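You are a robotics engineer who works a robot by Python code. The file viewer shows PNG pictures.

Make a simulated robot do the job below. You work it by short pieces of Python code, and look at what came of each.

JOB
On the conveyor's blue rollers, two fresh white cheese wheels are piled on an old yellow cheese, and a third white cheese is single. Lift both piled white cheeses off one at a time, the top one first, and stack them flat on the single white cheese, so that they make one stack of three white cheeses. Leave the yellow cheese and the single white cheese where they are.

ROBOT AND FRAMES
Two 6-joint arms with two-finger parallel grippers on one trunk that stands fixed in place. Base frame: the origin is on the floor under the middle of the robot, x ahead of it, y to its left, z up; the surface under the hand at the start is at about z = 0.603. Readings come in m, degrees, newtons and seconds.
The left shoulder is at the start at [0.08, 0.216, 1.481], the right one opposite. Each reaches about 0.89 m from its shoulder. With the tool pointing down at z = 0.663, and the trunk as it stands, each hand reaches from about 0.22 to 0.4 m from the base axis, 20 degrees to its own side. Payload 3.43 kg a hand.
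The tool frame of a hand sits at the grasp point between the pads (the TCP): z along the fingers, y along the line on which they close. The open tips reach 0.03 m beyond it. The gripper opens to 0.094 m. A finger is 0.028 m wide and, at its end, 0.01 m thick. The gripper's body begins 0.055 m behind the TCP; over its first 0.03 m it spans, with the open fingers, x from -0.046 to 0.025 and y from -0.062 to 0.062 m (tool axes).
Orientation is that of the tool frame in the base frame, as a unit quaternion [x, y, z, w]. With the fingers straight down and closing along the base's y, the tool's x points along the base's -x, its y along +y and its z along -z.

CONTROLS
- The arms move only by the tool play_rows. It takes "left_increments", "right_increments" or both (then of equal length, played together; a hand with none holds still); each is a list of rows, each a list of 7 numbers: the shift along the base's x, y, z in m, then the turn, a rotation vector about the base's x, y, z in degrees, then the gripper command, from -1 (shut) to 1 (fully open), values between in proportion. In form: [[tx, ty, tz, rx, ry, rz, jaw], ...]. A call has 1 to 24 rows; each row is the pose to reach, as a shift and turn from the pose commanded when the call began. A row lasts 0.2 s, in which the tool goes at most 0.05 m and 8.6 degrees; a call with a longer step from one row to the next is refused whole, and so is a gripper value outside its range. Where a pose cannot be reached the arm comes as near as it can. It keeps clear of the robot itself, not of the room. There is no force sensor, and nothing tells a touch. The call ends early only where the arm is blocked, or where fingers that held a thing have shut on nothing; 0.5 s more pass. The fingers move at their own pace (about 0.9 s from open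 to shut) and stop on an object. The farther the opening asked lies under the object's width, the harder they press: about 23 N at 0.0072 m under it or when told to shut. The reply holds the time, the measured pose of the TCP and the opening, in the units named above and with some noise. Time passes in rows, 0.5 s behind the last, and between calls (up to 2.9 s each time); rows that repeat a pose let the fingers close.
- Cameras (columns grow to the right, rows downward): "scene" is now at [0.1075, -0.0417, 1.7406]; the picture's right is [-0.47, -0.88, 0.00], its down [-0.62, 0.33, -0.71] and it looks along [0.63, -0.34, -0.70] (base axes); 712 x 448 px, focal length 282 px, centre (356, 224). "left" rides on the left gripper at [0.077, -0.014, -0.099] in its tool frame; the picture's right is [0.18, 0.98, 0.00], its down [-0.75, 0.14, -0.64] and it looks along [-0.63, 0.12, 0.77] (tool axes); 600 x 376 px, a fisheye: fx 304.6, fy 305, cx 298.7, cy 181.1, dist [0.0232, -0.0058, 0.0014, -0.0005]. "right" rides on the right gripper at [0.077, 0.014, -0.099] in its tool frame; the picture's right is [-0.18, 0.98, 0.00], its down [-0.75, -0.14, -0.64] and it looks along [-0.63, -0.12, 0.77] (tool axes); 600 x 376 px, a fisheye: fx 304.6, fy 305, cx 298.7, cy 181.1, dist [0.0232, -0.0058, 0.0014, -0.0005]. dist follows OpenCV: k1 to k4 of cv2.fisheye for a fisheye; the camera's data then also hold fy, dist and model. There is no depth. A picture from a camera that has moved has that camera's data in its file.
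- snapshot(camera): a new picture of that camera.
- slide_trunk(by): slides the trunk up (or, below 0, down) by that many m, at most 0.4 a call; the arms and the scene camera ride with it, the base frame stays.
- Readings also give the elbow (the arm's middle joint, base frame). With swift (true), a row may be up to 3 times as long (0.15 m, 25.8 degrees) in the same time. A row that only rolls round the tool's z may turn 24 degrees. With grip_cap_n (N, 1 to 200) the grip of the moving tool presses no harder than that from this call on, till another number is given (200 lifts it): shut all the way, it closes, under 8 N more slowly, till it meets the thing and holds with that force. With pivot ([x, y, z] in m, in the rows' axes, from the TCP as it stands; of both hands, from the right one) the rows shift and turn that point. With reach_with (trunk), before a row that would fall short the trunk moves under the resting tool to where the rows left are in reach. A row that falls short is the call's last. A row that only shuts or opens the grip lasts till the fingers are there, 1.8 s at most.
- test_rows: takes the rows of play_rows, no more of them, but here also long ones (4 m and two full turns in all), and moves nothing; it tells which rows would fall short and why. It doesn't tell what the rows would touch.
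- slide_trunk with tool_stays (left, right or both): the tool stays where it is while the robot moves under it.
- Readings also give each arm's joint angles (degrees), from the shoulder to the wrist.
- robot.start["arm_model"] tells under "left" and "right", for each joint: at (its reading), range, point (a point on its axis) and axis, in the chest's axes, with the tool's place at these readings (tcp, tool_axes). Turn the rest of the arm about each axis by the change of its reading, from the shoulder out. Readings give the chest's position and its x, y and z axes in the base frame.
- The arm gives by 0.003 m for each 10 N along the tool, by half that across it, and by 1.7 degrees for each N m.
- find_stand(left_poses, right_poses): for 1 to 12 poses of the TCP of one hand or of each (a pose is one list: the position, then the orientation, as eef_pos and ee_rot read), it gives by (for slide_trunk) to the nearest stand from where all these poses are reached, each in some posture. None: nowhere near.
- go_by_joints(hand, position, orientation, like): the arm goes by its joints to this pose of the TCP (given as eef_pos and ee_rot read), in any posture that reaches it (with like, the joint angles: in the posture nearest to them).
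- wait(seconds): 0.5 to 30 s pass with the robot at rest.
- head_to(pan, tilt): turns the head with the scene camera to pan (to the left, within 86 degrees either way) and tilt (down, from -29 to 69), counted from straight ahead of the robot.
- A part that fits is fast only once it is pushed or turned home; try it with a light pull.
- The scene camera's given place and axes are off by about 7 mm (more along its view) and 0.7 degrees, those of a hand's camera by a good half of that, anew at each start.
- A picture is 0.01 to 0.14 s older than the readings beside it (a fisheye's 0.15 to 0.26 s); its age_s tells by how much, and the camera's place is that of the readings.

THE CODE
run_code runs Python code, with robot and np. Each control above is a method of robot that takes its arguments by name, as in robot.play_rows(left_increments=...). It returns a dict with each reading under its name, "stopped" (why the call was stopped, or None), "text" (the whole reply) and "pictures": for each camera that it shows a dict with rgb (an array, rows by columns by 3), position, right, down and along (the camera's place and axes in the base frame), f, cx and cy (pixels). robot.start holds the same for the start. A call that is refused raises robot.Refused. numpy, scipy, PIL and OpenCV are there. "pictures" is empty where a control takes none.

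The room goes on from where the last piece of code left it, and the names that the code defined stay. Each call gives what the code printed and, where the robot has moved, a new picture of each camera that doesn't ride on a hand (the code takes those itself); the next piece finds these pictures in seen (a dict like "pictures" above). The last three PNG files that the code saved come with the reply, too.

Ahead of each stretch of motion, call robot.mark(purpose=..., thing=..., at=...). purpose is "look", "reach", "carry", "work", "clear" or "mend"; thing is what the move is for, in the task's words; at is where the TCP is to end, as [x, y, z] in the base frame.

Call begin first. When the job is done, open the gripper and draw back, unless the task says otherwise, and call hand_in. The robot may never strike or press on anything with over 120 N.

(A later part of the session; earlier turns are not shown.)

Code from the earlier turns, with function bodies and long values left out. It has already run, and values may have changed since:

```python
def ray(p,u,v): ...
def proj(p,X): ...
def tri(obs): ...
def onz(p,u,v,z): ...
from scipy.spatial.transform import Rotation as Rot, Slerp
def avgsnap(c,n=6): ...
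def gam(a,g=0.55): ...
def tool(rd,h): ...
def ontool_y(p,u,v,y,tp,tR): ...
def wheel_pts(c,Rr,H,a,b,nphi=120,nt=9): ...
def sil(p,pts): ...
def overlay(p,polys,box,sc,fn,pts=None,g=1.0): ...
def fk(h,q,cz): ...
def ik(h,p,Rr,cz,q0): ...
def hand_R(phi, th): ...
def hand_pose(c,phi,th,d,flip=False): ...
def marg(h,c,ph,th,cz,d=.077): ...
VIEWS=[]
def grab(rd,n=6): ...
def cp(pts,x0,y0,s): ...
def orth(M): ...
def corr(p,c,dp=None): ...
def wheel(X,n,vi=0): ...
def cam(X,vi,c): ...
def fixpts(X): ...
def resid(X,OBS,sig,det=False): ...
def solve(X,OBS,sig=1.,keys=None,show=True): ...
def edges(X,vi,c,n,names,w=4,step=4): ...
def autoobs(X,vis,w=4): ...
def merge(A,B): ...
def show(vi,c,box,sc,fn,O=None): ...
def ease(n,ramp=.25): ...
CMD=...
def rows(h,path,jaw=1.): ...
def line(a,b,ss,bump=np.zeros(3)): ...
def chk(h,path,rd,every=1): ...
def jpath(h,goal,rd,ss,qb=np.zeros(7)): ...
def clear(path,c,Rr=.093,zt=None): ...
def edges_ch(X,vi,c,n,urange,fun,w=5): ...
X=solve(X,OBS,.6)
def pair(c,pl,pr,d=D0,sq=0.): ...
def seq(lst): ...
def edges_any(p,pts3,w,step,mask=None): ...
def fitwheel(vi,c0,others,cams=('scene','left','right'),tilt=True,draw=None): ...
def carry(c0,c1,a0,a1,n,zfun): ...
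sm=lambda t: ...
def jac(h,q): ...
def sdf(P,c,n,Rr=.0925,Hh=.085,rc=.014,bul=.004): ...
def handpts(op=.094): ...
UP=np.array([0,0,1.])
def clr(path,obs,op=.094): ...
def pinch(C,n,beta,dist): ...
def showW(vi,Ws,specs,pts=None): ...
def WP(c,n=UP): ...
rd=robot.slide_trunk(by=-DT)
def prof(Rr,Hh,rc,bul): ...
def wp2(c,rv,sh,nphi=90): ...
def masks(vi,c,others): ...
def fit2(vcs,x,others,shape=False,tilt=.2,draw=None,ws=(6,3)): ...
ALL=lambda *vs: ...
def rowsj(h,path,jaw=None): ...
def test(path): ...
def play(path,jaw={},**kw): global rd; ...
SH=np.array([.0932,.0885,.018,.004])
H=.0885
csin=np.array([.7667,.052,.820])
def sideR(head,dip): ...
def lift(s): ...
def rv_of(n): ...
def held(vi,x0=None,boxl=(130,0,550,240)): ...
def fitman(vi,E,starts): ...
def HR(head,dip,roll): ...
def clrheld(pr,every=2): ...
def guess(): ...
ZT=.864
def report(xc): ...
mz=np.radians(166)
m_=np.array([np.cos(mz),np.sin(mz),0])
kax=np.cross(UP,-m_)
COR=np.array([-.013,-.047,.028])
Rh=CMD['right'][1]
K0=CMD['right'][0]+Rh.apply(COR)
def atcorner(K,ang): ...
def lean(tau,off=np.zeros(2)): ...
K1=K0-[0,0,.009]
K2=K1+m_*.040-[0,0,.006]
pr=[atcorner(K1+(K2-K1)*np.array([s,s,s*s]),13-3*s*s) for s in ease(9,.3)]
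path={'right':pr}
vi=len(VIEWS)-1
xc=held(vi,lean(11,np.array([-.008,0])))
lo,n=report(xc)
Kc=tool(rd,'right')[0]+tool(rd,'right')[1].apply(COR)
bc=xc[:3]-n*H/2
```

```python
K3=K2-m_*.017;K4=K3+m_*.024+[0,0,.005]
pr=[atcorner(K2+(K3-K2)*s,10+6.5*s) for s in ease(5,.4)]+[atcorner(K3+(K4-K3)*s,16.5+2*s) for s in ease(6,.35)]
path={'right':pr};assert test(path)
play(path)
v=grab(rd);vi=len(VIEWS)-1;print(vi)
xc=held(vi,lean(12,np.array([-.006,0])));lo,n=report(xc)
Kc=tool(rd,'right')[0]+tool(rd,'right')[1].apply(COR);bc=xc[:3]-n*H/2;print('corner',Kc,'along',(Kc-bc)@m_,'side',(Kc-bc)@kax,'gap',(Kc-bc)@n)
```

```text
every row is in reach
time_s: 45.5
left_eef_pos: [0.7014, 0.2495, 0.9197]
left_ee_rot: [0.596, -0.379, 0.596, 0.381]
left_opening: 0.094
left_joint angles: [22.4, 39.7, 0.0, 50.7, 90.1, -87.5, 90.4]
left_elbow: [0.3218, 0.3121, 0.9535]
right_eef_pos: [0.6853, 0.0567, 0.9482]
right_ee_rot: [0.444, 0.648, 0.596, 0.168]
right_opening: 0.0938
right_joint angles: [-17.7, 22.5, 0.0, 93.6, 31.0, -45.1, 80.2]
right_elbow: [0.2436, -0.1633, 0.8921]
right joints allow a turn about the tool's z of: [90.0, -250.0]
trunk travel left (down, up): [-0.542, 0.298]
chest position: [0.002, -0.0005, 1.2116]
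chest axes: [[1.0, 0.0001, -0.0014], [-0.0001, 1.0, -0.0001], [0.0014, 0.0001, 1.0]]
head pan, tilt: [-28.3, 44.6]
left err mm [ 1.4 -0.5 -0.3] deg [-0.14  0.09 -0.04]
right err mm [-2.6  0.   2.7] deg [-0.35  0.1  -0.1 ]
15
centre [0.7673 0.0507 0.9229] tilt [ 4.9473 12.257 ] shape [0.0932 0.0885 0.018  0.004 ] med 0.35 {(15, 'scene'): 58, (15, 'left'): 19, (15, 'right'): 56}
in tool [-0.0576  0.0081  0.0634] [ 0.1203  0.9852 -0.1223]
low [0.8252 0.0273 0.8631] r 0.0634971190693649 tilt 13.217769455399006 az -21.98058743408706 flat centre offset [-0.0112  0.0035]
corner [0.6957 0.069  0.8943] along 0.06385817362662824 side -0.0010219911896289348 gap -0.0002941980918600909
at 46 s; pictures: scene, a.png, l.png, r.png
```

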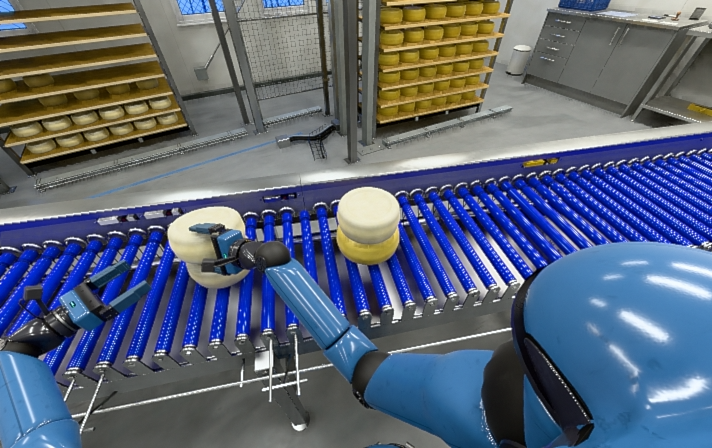

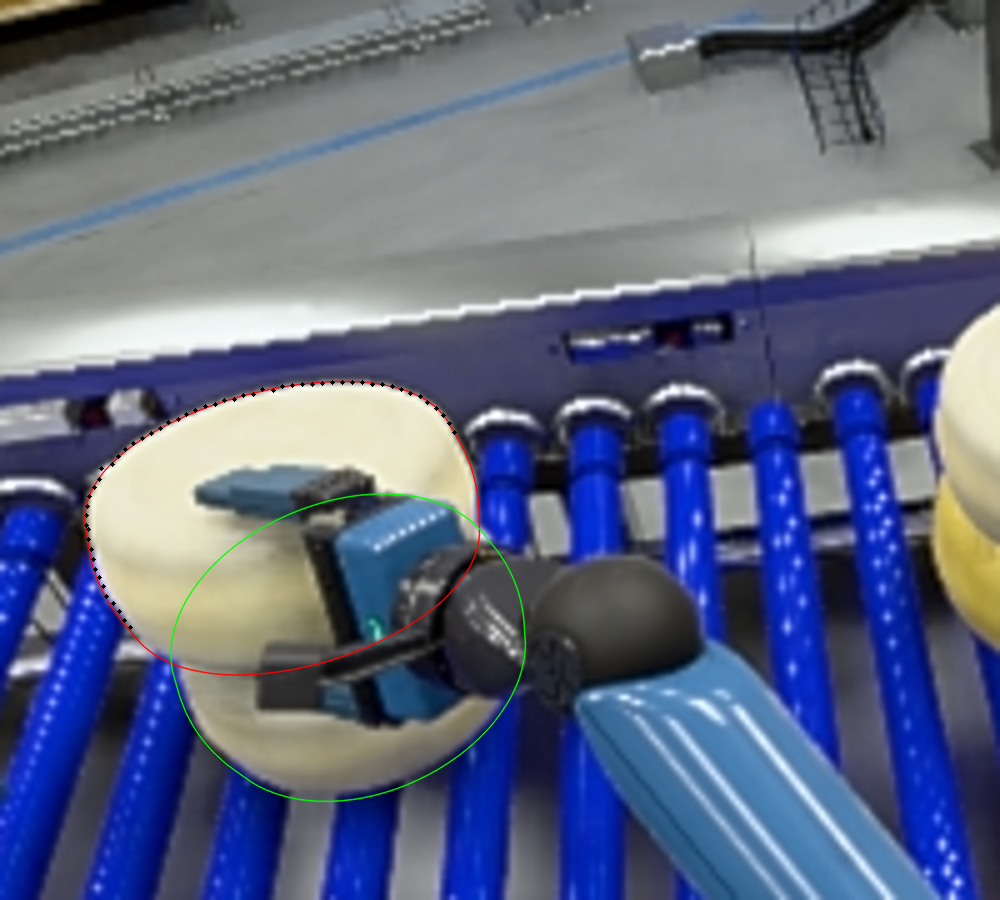

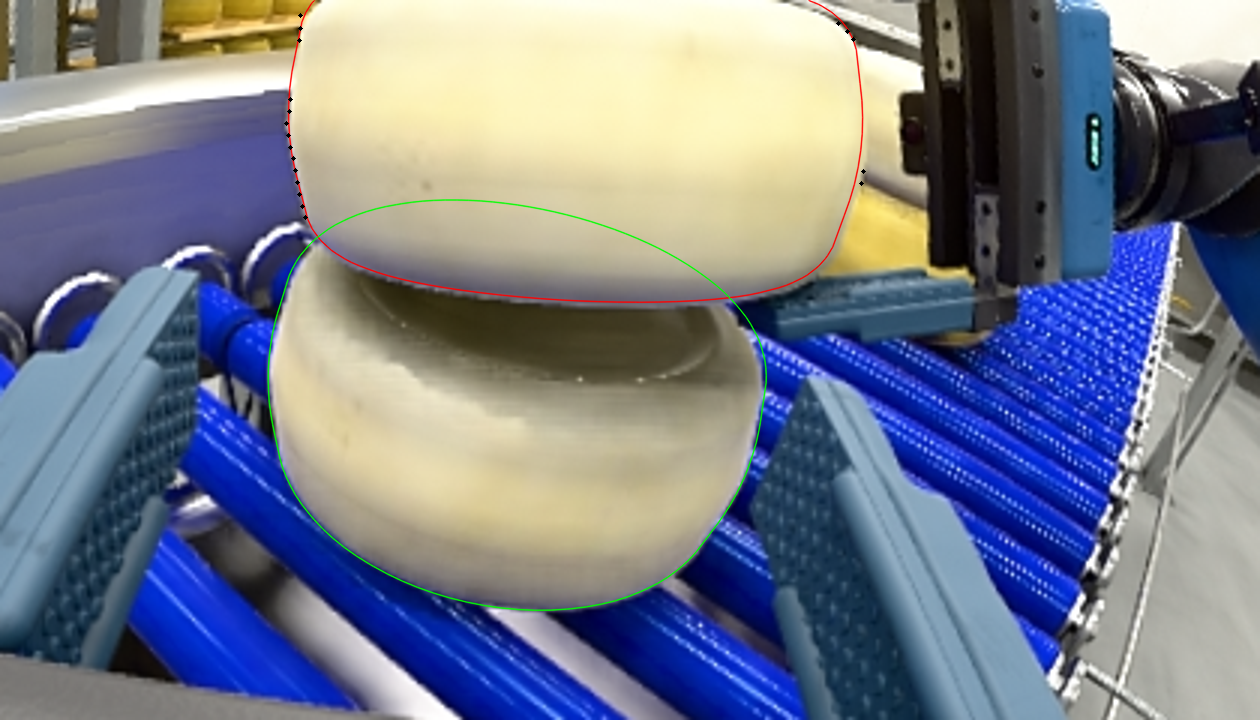

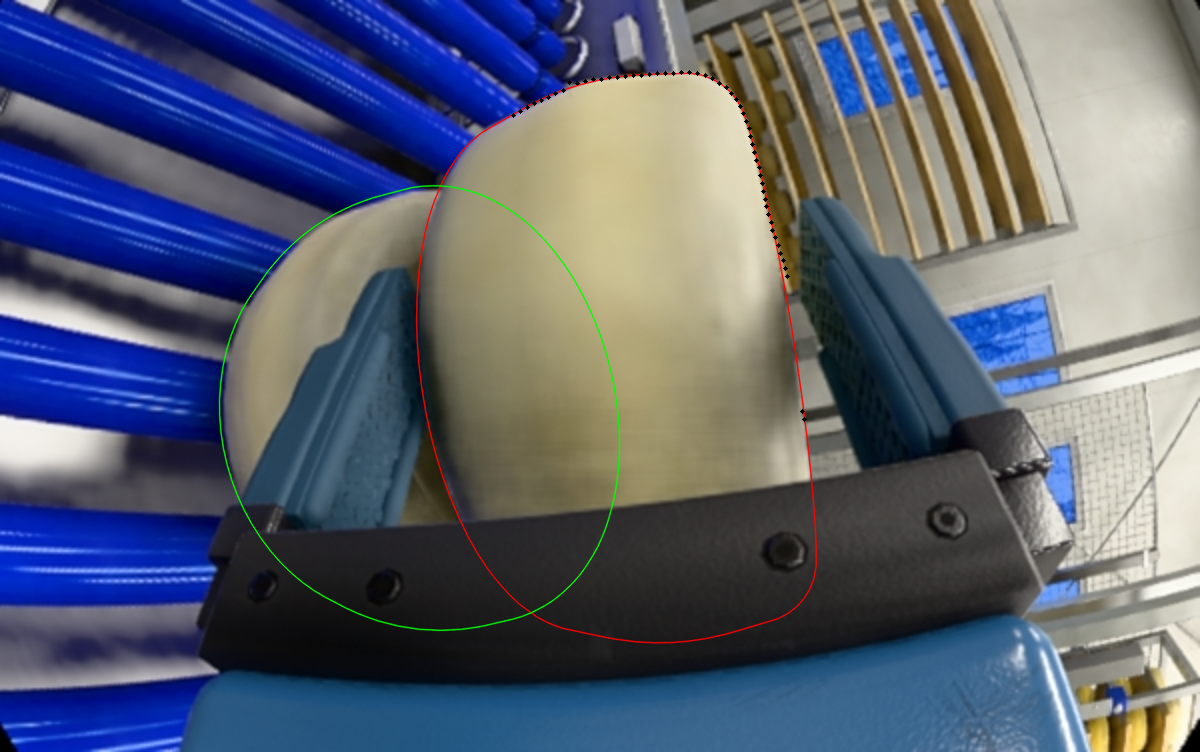

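```python
from scipy.interpolate import PchipInterpolator as PC
tk=[0,1,4,8,11,14,15];dm=PC(tk,[0,.002,.013,.018,.023,.043,.046]);dz=PC(tk,np.array([K4[2],K4[2],K4[2]-.002,.875,.8665,.8675,.868])-K4[2]);an=PC(tk,[18.5,18.5,18,12,7,6,6])
pr=[atcorner(K4+m_*dm(i)+UP*dz(i),float(an(i))) for i in range(1,16)]
f,b=handpts(.094);print([round(1000*sdf(p+R_.apply(f),csin,UP,.093,H,.018).min()) for p,R_ in pr])
path={'right':pr};assert test(path)
robot.mark(purpose='clear',thing='top white cheese',at=[float(x) for x in pr[-1][0]])
play(path)
v=grab(rd);vi=len(VIEWS)-1;print(vi)
xc=held(vi,lean(0,np.array([-.014,0.004])));print(xc[:3]-csin)
```

```text
[18, 18, 18, 18, 17, 14, 10, 8, 6, 6, 7, 12, 20, 26, 29]
every row is in reach
time_s: 50.4
left_eef_pos: [0.6991, 0.25, 0.9203]
left_ee_rot: [0.596, -0.381, 0.596, 0.381]
left_opening: 0.094
left_joint angles: [22.5, 39.5, 0.0, 50.9, 90.1, -87.6, 90.4]
left_elbow: [0.3218, 0.3121, 0.9535]
right_eef_pos: [0.6321, 0.0701, 0.9186]
right_ee_rot: [0.374, 0.641, 0.624, 0.245]
right_opening: 0.0938
right_joint angles: [-22.2, 12.0, 0.0, 98.4, 32.9, -30.6, 68.0]
right_elbow: [0.185, -0.1738, 0.8658]
right joints allow a turn about the tool's z of: [100.0, -240.0]
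trunk travel left (down, up): [-0.542, 0.298]
chest position: [-0.0002, -0.0008, 1.2111]
chest axes: [[1.0, 0.0, -0.0003], [0.0, 1.0, -0.0001], [0.0003, 0.0001, 1.0]]
head pan, tilt: [-28.3, 44.6]
left err mm [-0.9  0.   0.3] deg [ 0.    0.   -0.18]
right err mm [-0.  -0.5 -0.4] deg [-0.02  0.15 -0.02]
16
centre [0.754  0.0555 0.9042] tilt [ 0.2468 -0.4924] shape [0.0932 0.0885 0.018  0.004 ] med 0.44 {(16, 'scene'): 63, (16, 'left'): 45, (16, 'right'): 54}
in tool [-0.0868  0.0078  0.0876] [ 0.1544  0.9818 -0.1107]
[-0.0127  0.0035  0.0842]
at 50 s; pictures: scene, a.png, l.png, r.png
```

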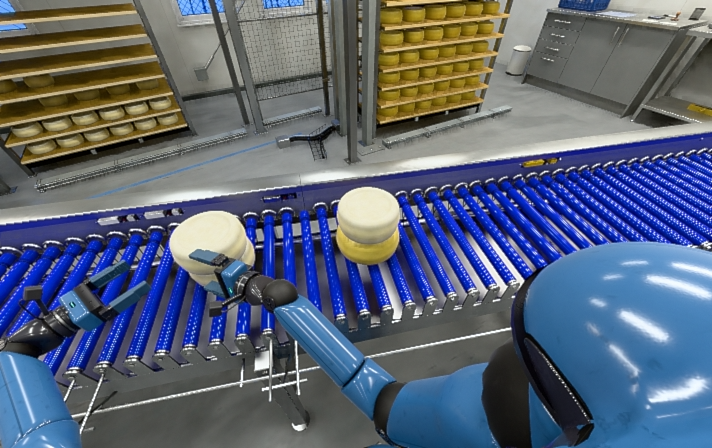

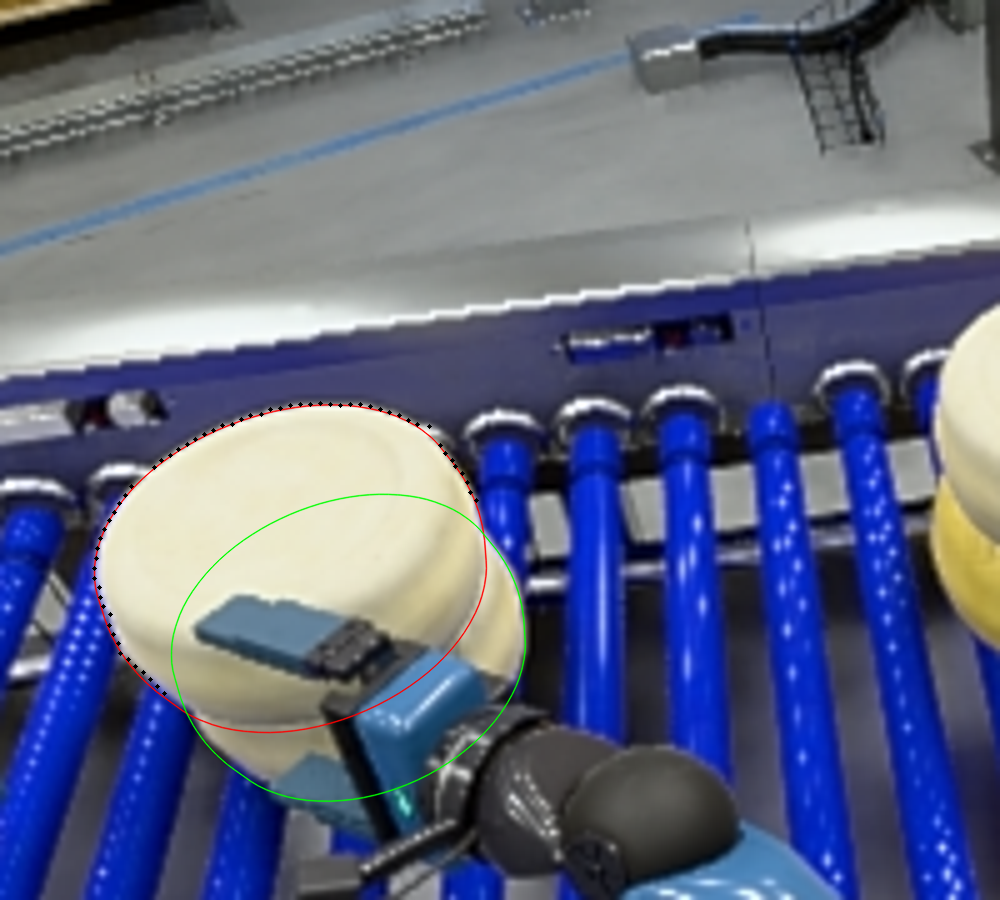

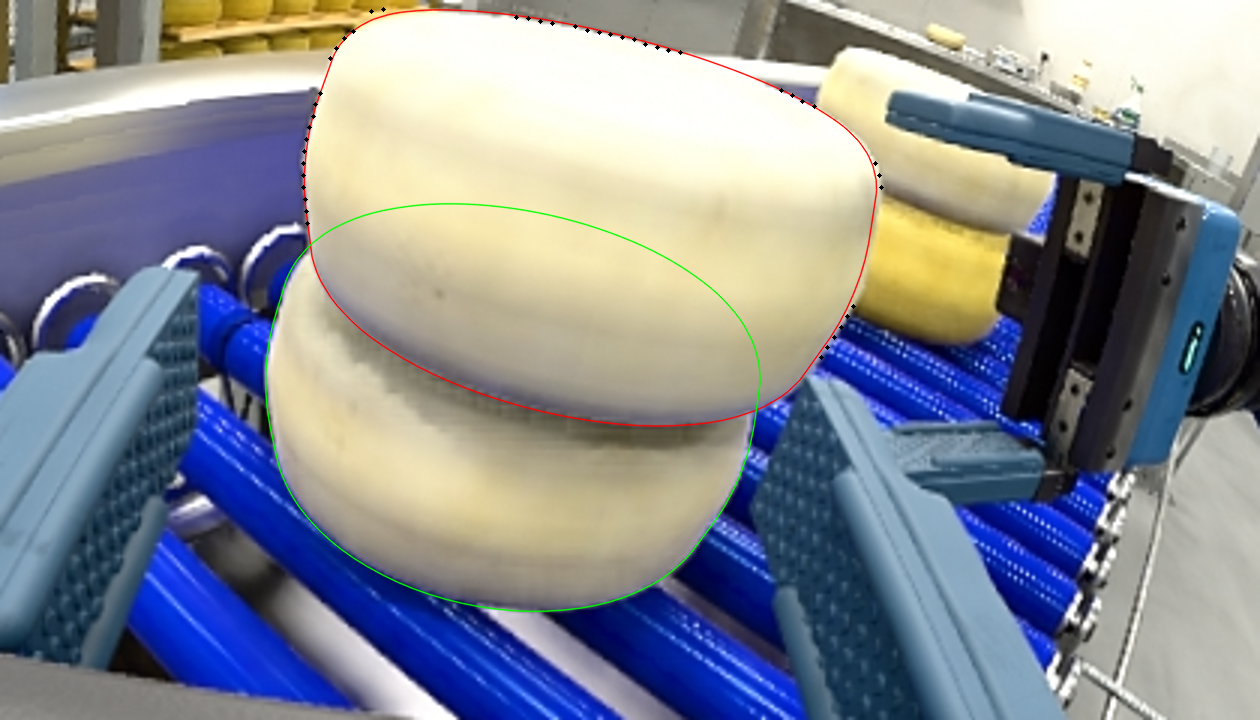

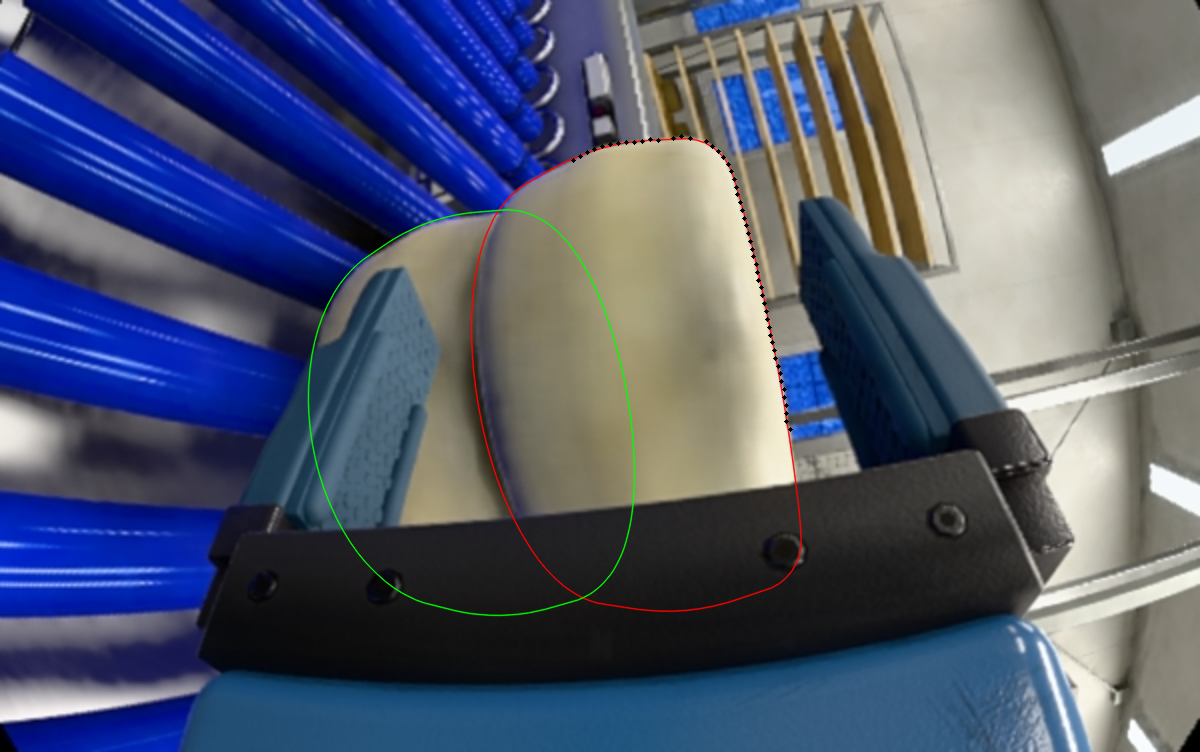

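```python
H=.0865;SH=np.array([.0932,.0865,.018,.004]);csin=np.array([.7667,.052,.819]);c2=np.r_[xc[:2],.9053]
JS=2*.066/.094-1
Rp=sideR(34,0);CP=np.array([-.013,0,.028]);Ra=CMD['right'][1];Pa=CMD['right'][0]+Ra.apply(CP);print((Pa-csin)@m_,(Pa-csin)@kax,Pa[2])
sl=Slerp([0,1],Rot.concatenate([Ra,Rp]));r0=(Pa-csin)@m_;pr=[]
for s,r_ in zip([.15,.5,.85,1,1,1,1,1,1,1],[r0,r0,r0-.001,.107,.103,.099,.095,.091,.088,.0865]):
    R_=sl(s);P_=np.r_[csin[:2],Pa[2]+(c2[2]-Pa[2])*s]+m_*r_+kax*((Pa-csin)@kax)*(1-s);pr.append((P_-R_.apply(CP),R_))
print([round(1000*sdf(p+R_.apply(handpts(.066)[0]),c2,UP,.093,H,.018).min()) for p,R_ in pr],[round(1000*sdf(p+R_.apply(handpts(.066)[0]),csin,UP,.093,H,.018).min()) for p,R_ in pr])
path={'right':pr};assert test(path)
robot.mark(purpose='work',thing='top white cheese',at=[float(x) for x in pr[-1][0]])
play(path,{'right':JS})
v=grab(rd);vi=len(VIEWS)-1;print(vi)
xc=held(vi,np.r_[csin[:2],c2[2],0,0]);print(xc[:3]-csin)
```

```text
0.10798855547962312 -0.000503182915574475 0.9142249072060367
[4, 4, 4, 4, 0, -3, -6, -9, -10, -10] [31, 27, 22, 20, 17, 14, 10, 7, 5, 4]
every row is in reach
time_s: 52.9
left_eef_pos: [0.6991, 0.2508, 0.9217]
left_ee_rot: [0.594, -0.38, 0.597, 0.382]
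left_opening: 0.094
left_joint angles: [22.5, 39.5, 0.0, 50.9, 90.1, -87.6, 90.5]
left_elbow: [0.3218, 0.3121, 0.9535]
right_eef_pos: [0.6481, 0.0699, 0.9068]
right_ee_rot: [0.327, 0.625, 0.626, 0.332]
right_opening: 0.0672
right_joint angles: [-22.8, 12.9, 0.0, 90.9, 41.3, -17.9, 49.9]
right_elbow: [0.19, -0.1676, 0.8643]
right joints allow a turn about the tool's z of: [120.0, -220.0]
trunk travel left (down, up): [-0.542, 0.298]
chest position: [0.0001, 0.0007, 1.2106]
chest axes: [[1.0, 0.0001, 0.001], [-0.0001, 1.0, -0.0004], [-0.001, 0.0004, 1.0]]
head pan, tilt: [-28.3, 44.6]
left err mm [-0.9  0.8  1.7] deg [-0.27 -0.12 -0.22]
right err mm [-4.2  1.9  1.5] deg [-0.12 -0.4   0.44]
17
centre [0.7661 0.0522 0.9057] tilt [ 1.4178 -0.6064] shape [0.0932 0.0865 0.018  0.004 ] med 0.36 {(17, 'scene'): 63, (17, 'left'): 39, (17, 'right'): 23}
in tool [-0.0813 -0.0019  0.0873] [-0.02    0.9996 -0.0182]
[-0.0006  0.0002  0.0867]
at 53 s; pictures: scene, a.png, l.png, r.png
```

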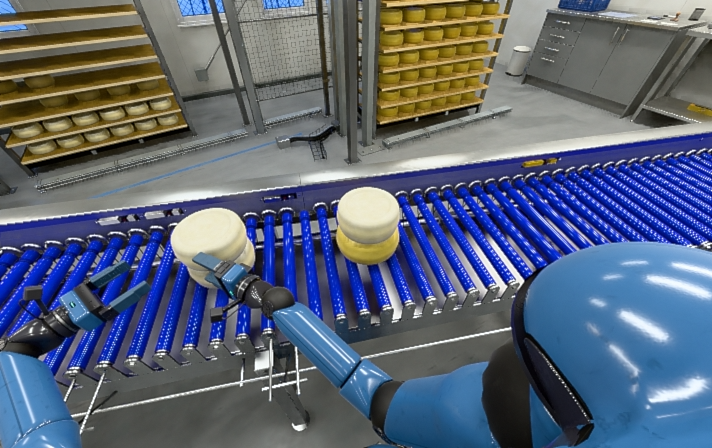

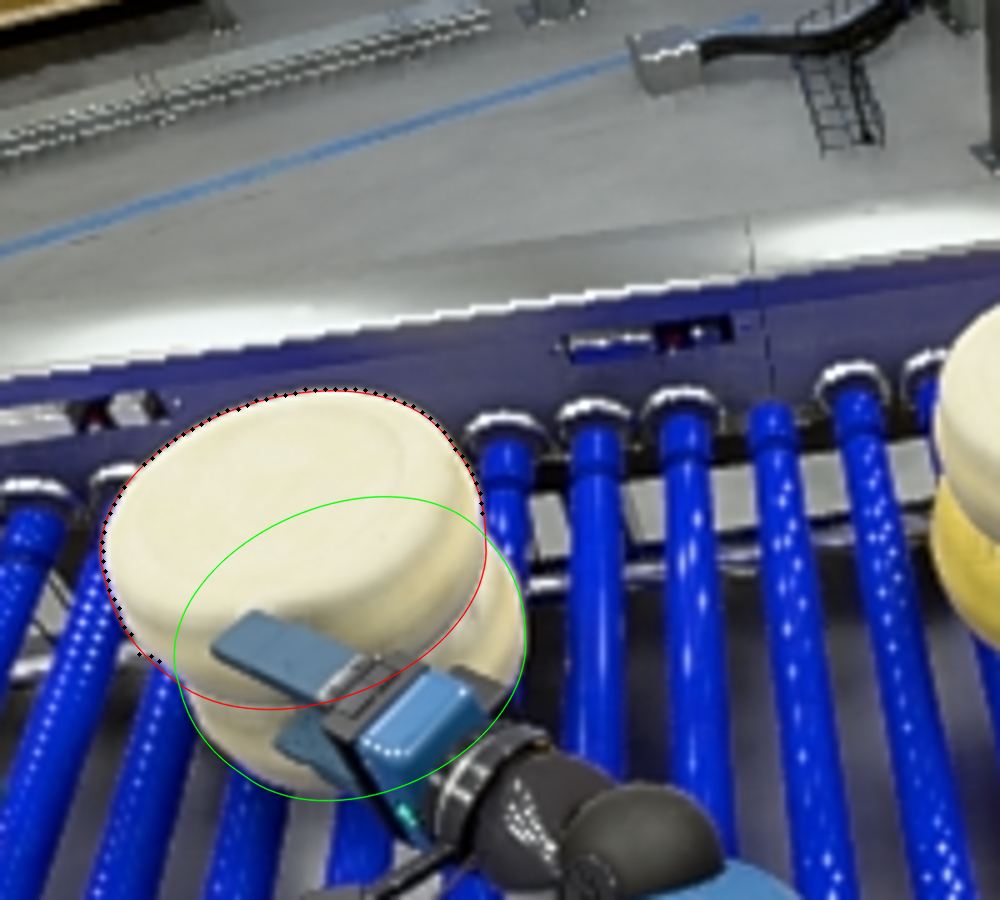

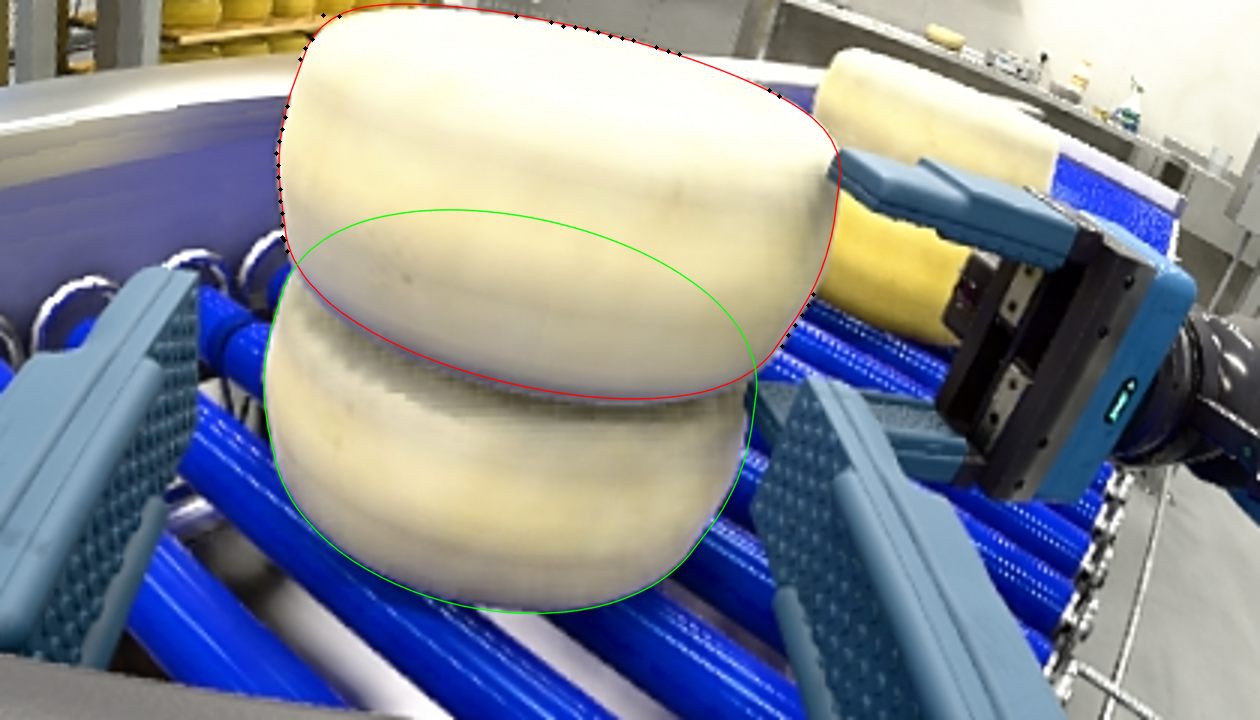

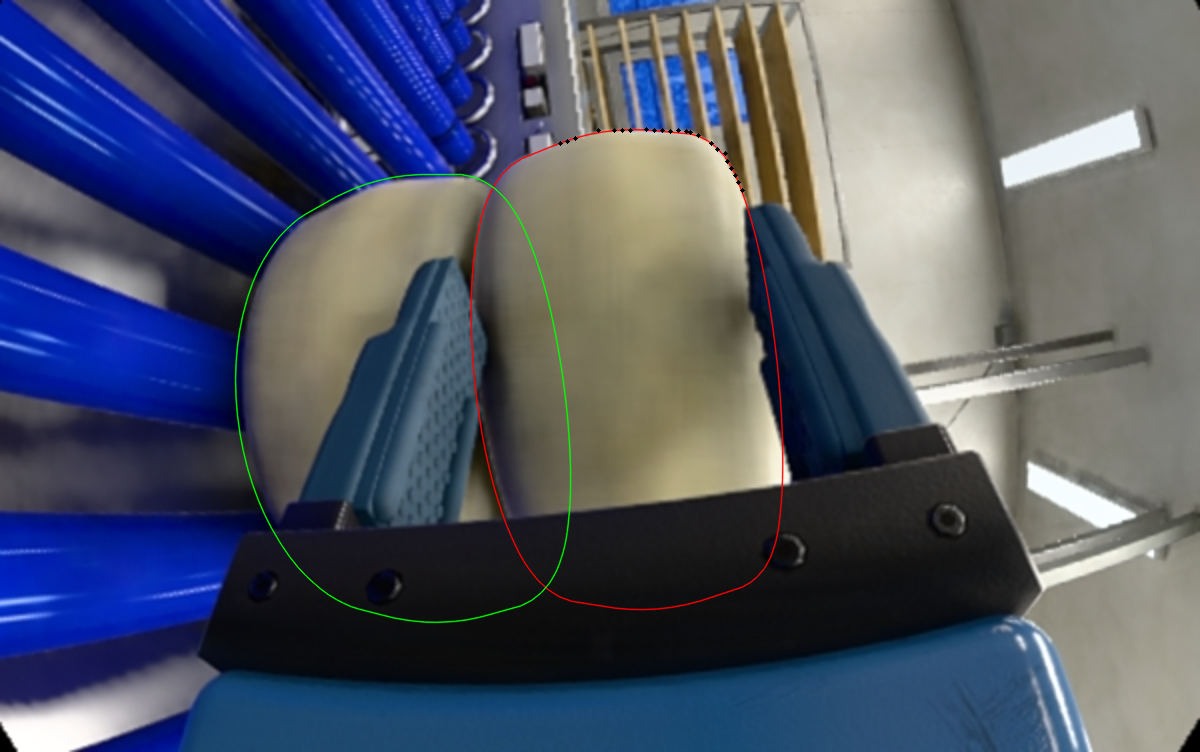

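```python
c2=np.r_[xc[:2],.9053];cmid=np.array([.6288,-.3686,.9125]);cyel=np.array([.6281,-.368,.824]);c3=c2+[0,0,H];CZ=1.211
RC=.0878;CPt=np.array([.014,0,.030])
def strad(c,phi,psi,gap=0.,sq=0.):
    out={};e=np.array([np.cos(np.radians(phi)),np.sin(np.radians(phi)),0]);fw=np.array([e[1],-e[0],0])
    for h,sg in(('left',1),('right',-1)):
        R_=sideR(phi-180+psi,0)*Rot.from_euler('z',180,degrees=True) if sg>0 else sideR(phi-psi,0)
        out[h]=(np.array(c)+sg*e*(RC+gap-sq)+fw*sq*.15-R_.apply(CPt),R_)
    return out
seed={'left':np.array([-10,45,0,55,70,-60,15.]),'right':np.array([20,45,0,55,85,-85,5.])}
f_,b_=handpts(.068)
for psi in(25,30):
  for nm,c,phs in[('pile',cmid,(70,75,80)),('pileHi',cmid+[0,0,.12],(70,75,80)),('tgt',c3,(88,93))]:
    for ph in phs:
        o=[]
        for gap in(.03,-.014):
            for h,(p,R_) in strad(c,ph,psi,gap).items():
                q,e=ik(h,p,R_,CZ,seed[h]);o.append(f"{h[0]} {np.round(q[[3,4,5,6]])}"+('X' if e>.5 else ''))
        p,R_=strad(c,ph,psi,.03)['left']
        print(psi,nm,ph,*o,round(1000*sdf(p+R_.apply(b_),c2,UP).min()))
```

```text
25 pile 70 l [ 12.  99. -62. -21.]X r [ 55.  90. -96.   1.] l [ 12. 101. -58. -21.]X r [ 63.  90. -92.   5.] -22
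25 pile 75 l [ 35.  95. -57.  -9.] r [  41.   89. -100.   -5.] l [ 28.  98. -53. -14.] r [ 53.  90. -97.   1.] 6
25 pile 80 l [ 51.  90. -50.  -0.] r [  12.   85. -103.  -20.]X l [ 45.  93. -46.  -4.] r [  40.   89. -101.   -5.] 39
25 pileHi 70 l [ 47.  85. -63.  10.] r [ 73.  92. -96.  22.] l [ 45.  85. -59.  10.] r [ 80.  91. -92.  24.] 46
25 pileHi 75 l [ 60.  80. -58.  18.] r [  63.   93. -100.   17.] l [ 57.  80. -54.  17.] r [ 72.  92. -96.  21.] 62
25 pileHi 80 l [ 70.  74. -53.  25.] r [  51.   93. -104.   12.] l [ 66.  73. -49.  24.] r [  63.   93. -101.   17.] 82
25 tgt 88 l [ 34.  90. -83.  -1.] r [ 58.  86. -70.  12.] l [ 43.  89. -79.   3.] r [ 59.  85. -66.  12.] 106
25 tgt 93 l [ 52.  88. -78.   8.] r [ 44.  89. -75.   4.] l [ 56.  87. -74.  10.] r [ 47.  88. -71.   6.] 106
30 pile 70 l [ 26.  98. -58. -15.] r [ 63.  90. -92.   5.] l [ 18. 102. -54. -20.] r [ 70.  90. -88.   7.] -2
30 pile 75 l [ 46.  92. -51.  -3.] r [ 51.  90. -96.  -0.] l [ 41.  95. -47.  -7.] r [ 61.  90. -92.   4.] 30
30 pile 80 l [ 58.  87. -44.   4.] r [  35.   89. -100.   -8.] l [ 52.  90. -40.   0.] r [ 51.  90. -96.  -0.] 61
30 pileHi 70 l [ 56.  81. -58.  16.] r [ 79.  91. -92.  24.] l [ 54.  81. -54.  16.] r [ 85.  89. -88.  27.] 56
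30 pileHi 75 l [ 67.  75. -53.  23.] r [ 70.  92. -95.  20.] l [ 63.  74. -49.  23.] r [ 78.  91. -92.  24.] 76
30 pileHi 80 l [ 75.  69. -48.  31.] r [ 60.  93. -99.  16.] l [ 71.  67. -44.  30.] r [ 70.  92. -96.  20.] 99
30 tgt 88 l [ 47.  89. -78.   6.] r [ 66.  83. -65.  16.] l [ 53.  88. -74.   9.] r [ 66.  82. -60.  16.] 104
30 tgt 93 l [ 61.  86. -73.  12.] r [ 54.  87. -70.   9.] l [ 64.  85. -69.  14.] r [ 57.  85. -66.  11.] 104
at 53 s; pictures: none, as the robot has not moved
```

```python
PH0,PH1,PSI=78,90,30
G=strad(cmid,PH0,PSI,.025)
N=24;ii=np.arange(1,N+1)
def spl(ks,pts): return PC(np.r_[-1,ks,ks[-1]+1],np.vstack([pts[0],pts,pts[-1]]),axis=0)
def srot(a,b): return Slerp([0,1],Rot.concatenate([a,b]))
pa,pb=CMD['right'][0],G['right'][0];sr=srot(CMD['right'][1],G['right'][1]);pr=[]
for i in ii:
    s=sm(i/21.);up=sm((i-.5)/8)*(1-sm((i-16)/8))
    pr.append((pa+(pb-pa)*s+UP*.125*up+np.array([-.05,0,0])*np.sin(np.pi*(i/N)**.75)**1.5,sr(s)))
pa,pb=CMD['left'][0],G['left'][0];sr=srot(CMD['left'][1],G['left'][1]);pl=[]
for i in ii:
    s=sm((i-3)/21.);pl.append((pa+(pb-pa)*s+np.array([-.085,0,.02])*np.sin(np.pi*(i/N)**1.1)**2,sr(sm(i/20))))
path={'left':pl,'right':pr}
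def clr2(path,obs,op=.068):
    f,b=handpts(op);A=np.vstack([f,b])
    for i,((p,R_),(q,R2)) in enumerate(zip(path['left'],path['right'])):
        Lp=p+R_.apply(A);Rp=q+R2.apply(A)
        print(i,{k:(round(1000*sdf(Lp,*o).min()),round(1000*sdf(Rp,*o).min())) for k,o in obs.items()},'hands',round(1000*np.linalg.norm(Lp[:,None]-Rp[None],axis=2).min()))
obs={'c2':(c2,UP,.0932,H,.018),'single':(csin,UP,.0932,H,.018),'mid':(cmid,UP,.0932,H,.018),'yel':(cyel,UP,.0986,.091,.022)}
clr2(path,obs)
for h in path: chk(h,path[h],rd,2)
test(path)
```

```text
0 {'c2': (85, 3), 'single': (106, 9), 'mid': (482, 210), 'yel': (483, 215)} hands 112
1 {'c2': (86, 9), 'single': (107, 22), 'mid': (481, 206), 'yel': (483, 212)} hands 125
2 {'c2': (88, 16), 'single': (108, 42), 'mid': (481, 198), 'yel': (483, 206)} hands 142
3 {'c2': (89, 30), 'single': (109, 68), 'mid': (478, 185), 'yel': (480, 199)} hands 161
4 {'c2': (87, 52), 'single': (107, 98), 'mid': (469, 168), 'yel': (471, 182)} hands 179
5 {'c2': (78, 78), 'single': (103, 129), 'mid': (454, 147), 'yel': (457, 165)} hands 199
6 {'c2': (67, 110), 'single': (98, 160), 'mid': (435, 118), 'yel': (439, 151)} hands 219
7 {'c2': (53, 140), 'single': (93, 188), 'mid': (413, 91), 'yel': (417, 137)} hands 237
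8 {'c2': (42, 170), 'single': (89, 213), 'mid': (388, 64), 'yel': (392, 122)} hands 251
9 {'c2': (37, 203), 'single': (87, 240), 'mid': (361, 39), 'yel': (364, 109)} hands 265
10 {'c2': (39, 237), 'single': (88, 270), 'mid': (331, 20), 'yel': (335, 103)} hands 276
11 {'c2': (47, 272), 'single': (91, 301), 'mid': (301, 17), 'yel': (304, 103)} hands 286
12 {'c2': (57, 307), 'single': (88, 333), 'mid': (270, 17), 'yel': (272, 104)} hands 294
13 {'c2': (54, 340), 'single': (80, 364), 'mid': (237, 23), 'yel': (240, 106)} hands 298
14 {'c2': (54, 371), 'single': (75, 394), 'mid': (205, 31), 'yel': (207, 112)} hands 298
15 {'c2': (59, 400), 'single': (74, 421), 'mid': (173, 32), 'yel': (174, 118)} hands 296
16 {'c2': (62, 424), 'single': (72, 443), 'mid': (143, 32), 'yel': (143, 115)} hands 292
17 {'c2': (61, 443), 'single': (69, 459), 'mid': (114, 22), 'yel': (114, 105)} hands 285
18 {'c2': (59, 457), 'single': (71, 469), 'mid': (89, 18), 'yel': (87, 89)} hands 276
19 {'c2': (57, 466), 'single': (76, 473), 'mid': (66, 21), 'yel': (65, 71)} hands 265
20 {'c2': (54, 464), 'single': (78, 472), 'mid': (48, 22), 'yel': (47, 52)} hands 252
21 {'c2': (53, 463), 'single': (76, 469), 'mid': (35, 22), 'yel': (34, 36)} hands 237
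22 {'c2': (51, 465), 'single': (74, 467), 'mid': (27, 24), 'yel': (26, 27)} hands 229
23 {'c2': (51, 466), 'single': (73, 466), 'mid': (25, 25), 'yel': (23, 24)} hands 226
left 0 [0.699 0.25  0.92 ] [ 22.  39.  52.  90. -87.  90.] e0 step 0.001 0.7 elb [0.32 0.31 0.95] wr [0.61 0.44 0.92]
left 2 [0.692 0.25  0.922] [ 23.  38.  54.  90. -88.  87.] e0 step 0.005 3.0 elb [0.31 0.31 0.95] wr [0.61 0.44 0.92]
left 4 [0.675 0.238 0.925] [ 22.  34.  62.  91. -88.  81.] e0 step 0.013 4.7 elb [0.3  0.3  0.93] wr [0.59 0.43 0.92]
left 6 [0.651 0.205 0.93 ] [ 20.  28.  72.  91. -87.  75.] e0 step 0.023 5.9 elb [0.27 0.28 0.91] wr [0.57 0.39 0.93]
left 8 [0.626 0.156 0.934] [ 15.  22.  82.  90. -83.  66.] e0 step 0.029 6.6 elb [0.24 0.26 0.89] wr [0.55 0.35 0.93]
left 10 [0.606 0.096 0.936] [  9.  17.  90.  88. -78.  55.] e0 step 0.033 6.7 elb [0.22 0.24 0.88] wr [0.53 0.29 0.93]
left 12 [0.595 0.029 0.937] [  1.  15.  93.  85. -72.  44.] e0 step 0.034 6.3 elb [0.21 0.22 0.87] wr [0.53 0.22 0.93]
left 14 [ 0.596 -0.038  0.934] [ -8.  16.  91.  82. -64.  33.] e0 step 0.034 5.4 elb [0.22 0.2  0.87] wr [0.53 0.16 0.93]
left 16 [ 0.608 -0.102  0.928] [-15.  21.  84.  81. -58.  22.] e0 step 0.032 3.9 elb [0.24 0.17 0.88] wr [0.54 0.09 0.93]
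left 18 [ 0.626 -0.157  0.922] [-20.  26.  74.  82. -52.  13.] e0 step 0.028 1.9 elb [0.26 0.15 0.9 ] wr [0.56 0.04 0.92]
left 20 [ 0.644 -0.199  0.916] [-24.  33.  62.  86. -48.   7.] e0 step 0.021 0.0 elb [0.29 0.12 0.93] wr [ 0.58 -0.    0.92]
left 22 [ 0.655 -0.222  0.913] [-25.  37.  54.  89. -47.   2.] e0 step 0.010 0.0 elb [0.3  0.11 0.94] wr [ 0.59 -0.03  0.91]
left 23 [ 0.656 -0.225  0.912] [-26.  38.  53.  89. -46.   1.] e0 step 0.003 0.0 elb [0.31 0.11 0.95] wr [ 0.59 -0.03  0.91]
right 0 [0.644 0.064 0.907] [-23.  12.  93.  39. -18.  52.] e0 step 0.009 0.1 elb [ 0.18 -0.17  0.86] wr [ 0.47 -0.05  0.91]
right 2 [0.625 0.036 0.935] [-20.   8. 102.  38. -25.  55.] e0 step 0.027 0.4 elb [ 0.16 -0.19  0.86] wr [ 0.46 -0.08  0.93]
right 4 [ 0.607 -0.015  0.98 ] [-13.   6. 114.  41. -37.  55.] e0 step 0.038 0.7 elb [ 0.15 -0.2   0.85] wr [ 0.44 -0.14  0.98]
right 6 [ 0.591 -0.082  1.021] [ -1.   6. 122.  50. -51.  53.] e0 step 0.040 0.9 elb [ 0.16 -0.21  0.85] wr [ 0.43 -0.21  1.02]
right 8 [ 0.58  -0.16   1.033] [ 12.   7. 123.  63. -62.  47.] e0 step 0.040 1.0 elb [ 0.16 -0.23  0.86] wr [ 0.42 -0.29  1.03]
right 10 [ 0.573 -0.242  1.034] [ 26.  11. 118.  75. -72.  41.] e0 step 0.041 1.0 elb [ 0.18 -0.26  0.86] wr [ 0.42 -0.38  1.03]
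right 12 [ 0.57  -0.323  1.035] [ 36.  17. 109.  84. -82.  37.] e0 step 0.040 1.0 elb [ 0.2  -0.3   0.88] wr [ 0.42 -0.46  1.04]
right 14 [ 0.571 -0.396  1.036] [ 43.  25.  97.  89. -89.  32.] e0 step 0.035 0.9 elb [ 0.22 -0.34  0.9 ] wr [ 0.43 -0.54  1.04]
right 16 [ 0.574 -0.456  1.031] [ 48.  32.  84.  92. -94.  26.] e0 step 0.028 0.7 elb [ 0.23 -0.38  0.92] wr [ 0.43 -0.6   1.03]
right 18 [ 0.58  -0.496  0.998] [ 50.  37.  69.  92. -97.  16.] e0 step 0.026 0.4 elb [ 0.24 -0.41  0.94] wr [ 0.44 -0.65  1.  ]
right 20 [ 0.588 -0.511  0.952] [ 50.  40.  56.  91. -98.   6.] e0 step 0.024 0.1 elb [ 0.25 -0.42  0.96] wr [ 0.45 -0.66  0.95]
right 22 [ 0.594 -0.511  0.918] [ 50.  42.  47.  90. -98.  -2.] e0 step 0.014 0.0 elb [ 0.25 -0.42  0.96] wr [ 0.46 -0.66  0.92]
right 23 [ 0.596 -0.511  0.912] [ 50.  42.  45.  90. -98.  -3.] e0 step 0.006 0.0 elb [ 0.26 -0.42  0.97] wr [ 0.46 -0.66  0.91]
every row is in reach
at 53 s; pictures: scene
```

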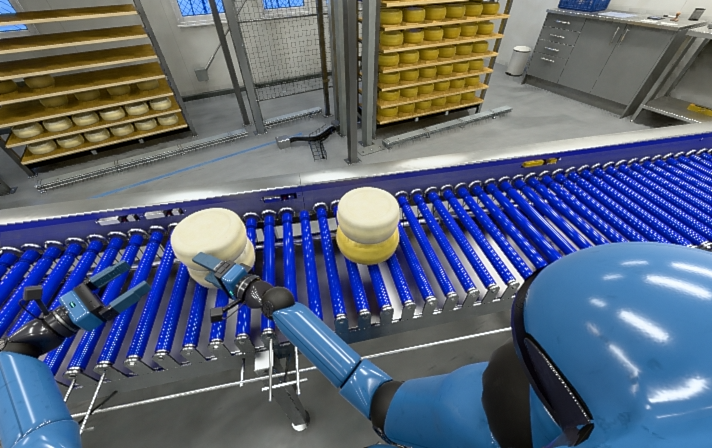

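```python
pa,pb=CMD['right'][0],G['right'][0];sr=srot(CMD['right'][1],G['right'][1]);pr=[]
for i in ii:
    s=sm((i-.5)/20.5);up=sm((i-1)/8)*(1-sm((i-16)/8))
    pr.append((pa+(pb-pa)*s+UP*.138*up+np.array([-.05,0,0])*max(0,np.sin(np.pi*(i/N)**.75)),sr(s)))
path={'left':pl,'right':pr}
A=np.vstack(handpts(.068));d=[[round(1000*sdf(p+R_.apply(A),*obs[k]).min()) for p,R_ in pr] for k in('c2','mid')];print(d);assert min(d[1])>=22 and d[0][0]>4
assert test(path)
robot.mark(purpose='reach',thing='second white cheese',at=[float(x) for x in strad(cmid,PH0,PSI)['left'][0]])
play(path,{'left':JS,'right':JS})
v=grab(rd);vi=len(VIEWS)-1;print(vi)
WY=wheel_pts(np.r_[cyel[:2],.8255],*X['Y'])
DR=lambda vi,box=(240,120,500,290):[(vi,'scene',box,5,'a.png'),(vi,'left',(0,0,600,376),2,'l.png'),(vi,'right',(0,0,600,376),2,'r.png')]
xm=fit2(ALL(vi),np.r_[cmid,0,0],[WY],tilt=.01,draw=DR(vi))
```

```text
[[10, 17, 22, 31, 49, 73, 104, 136, 166, 198, 232, 268, 303, 338, 371, 401, 426, 445, 459, 468, 466, 465, 466, 466], [216, 215, 209, 196, 179, 159, 130, 103, 78, 53, 34, 30, 30, 34, 44, 45, 44, 33, 24, 25, 24, 23, 25, 25]]
every row is in reach
time_s: 58.1
left_eef_pos: [0.6552, -0.226, 0.9134]
left_ee_rot: [0.111, -0.697, 0.7, -0.11]
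left_opening: 0.0661
left_joint angles: [-25.7, 37.5, 0.0, 53.4, 89.3, -46.3, 1.2]
left_elbow: [0.304, 0.1083, 0.9435]
right_eef_pos: [0.5945, -0.5108, 0.9113]
right_ee_rot: [0.255, 0.66, 0.66, 0.252]
right_opening: 0.0661
right_joint angles: [49.8, 42.1, 0.0, 44.8, 89.6, -97.7, -3.0]
right_elbow: [0.2563, -0.4196, 0.9689]
left joints allow a turn about the tool's z of: [170.0, -170.0]
right joints allow a turn about the tool's z of: [170.0, -160.0]
trunk travel left (down, up): [-0.542, 0.298]
chest position: [-0.0008, -0.0012, 1.2112]
chest axes: [[1.0, 0.0, -0.0003], [0.0, 1.0, 0.0002], [0.0003, -0.0002, 1.0]]
head pan, tilt: [-28.3, 44.6]
left err mm [-1.1 -0.6  0.9] deg [-0.25  0.04 -0.02]
right err mm [-1.2 -0.2 -1.2] deg [ 0.09  0.23 -0.02]
18
centre [ 0.6329 -0.3701  0.912 ] tilt [0.6758 0.2587] shape [0.0932 0.0865 0.018  0.004 ] med 0.4 {(18, 'scene'): 48, (18, 'left'): 26, (18, 'right'): 47}
at 58 s; pictures: scene, a.png, l.png, r.png
```

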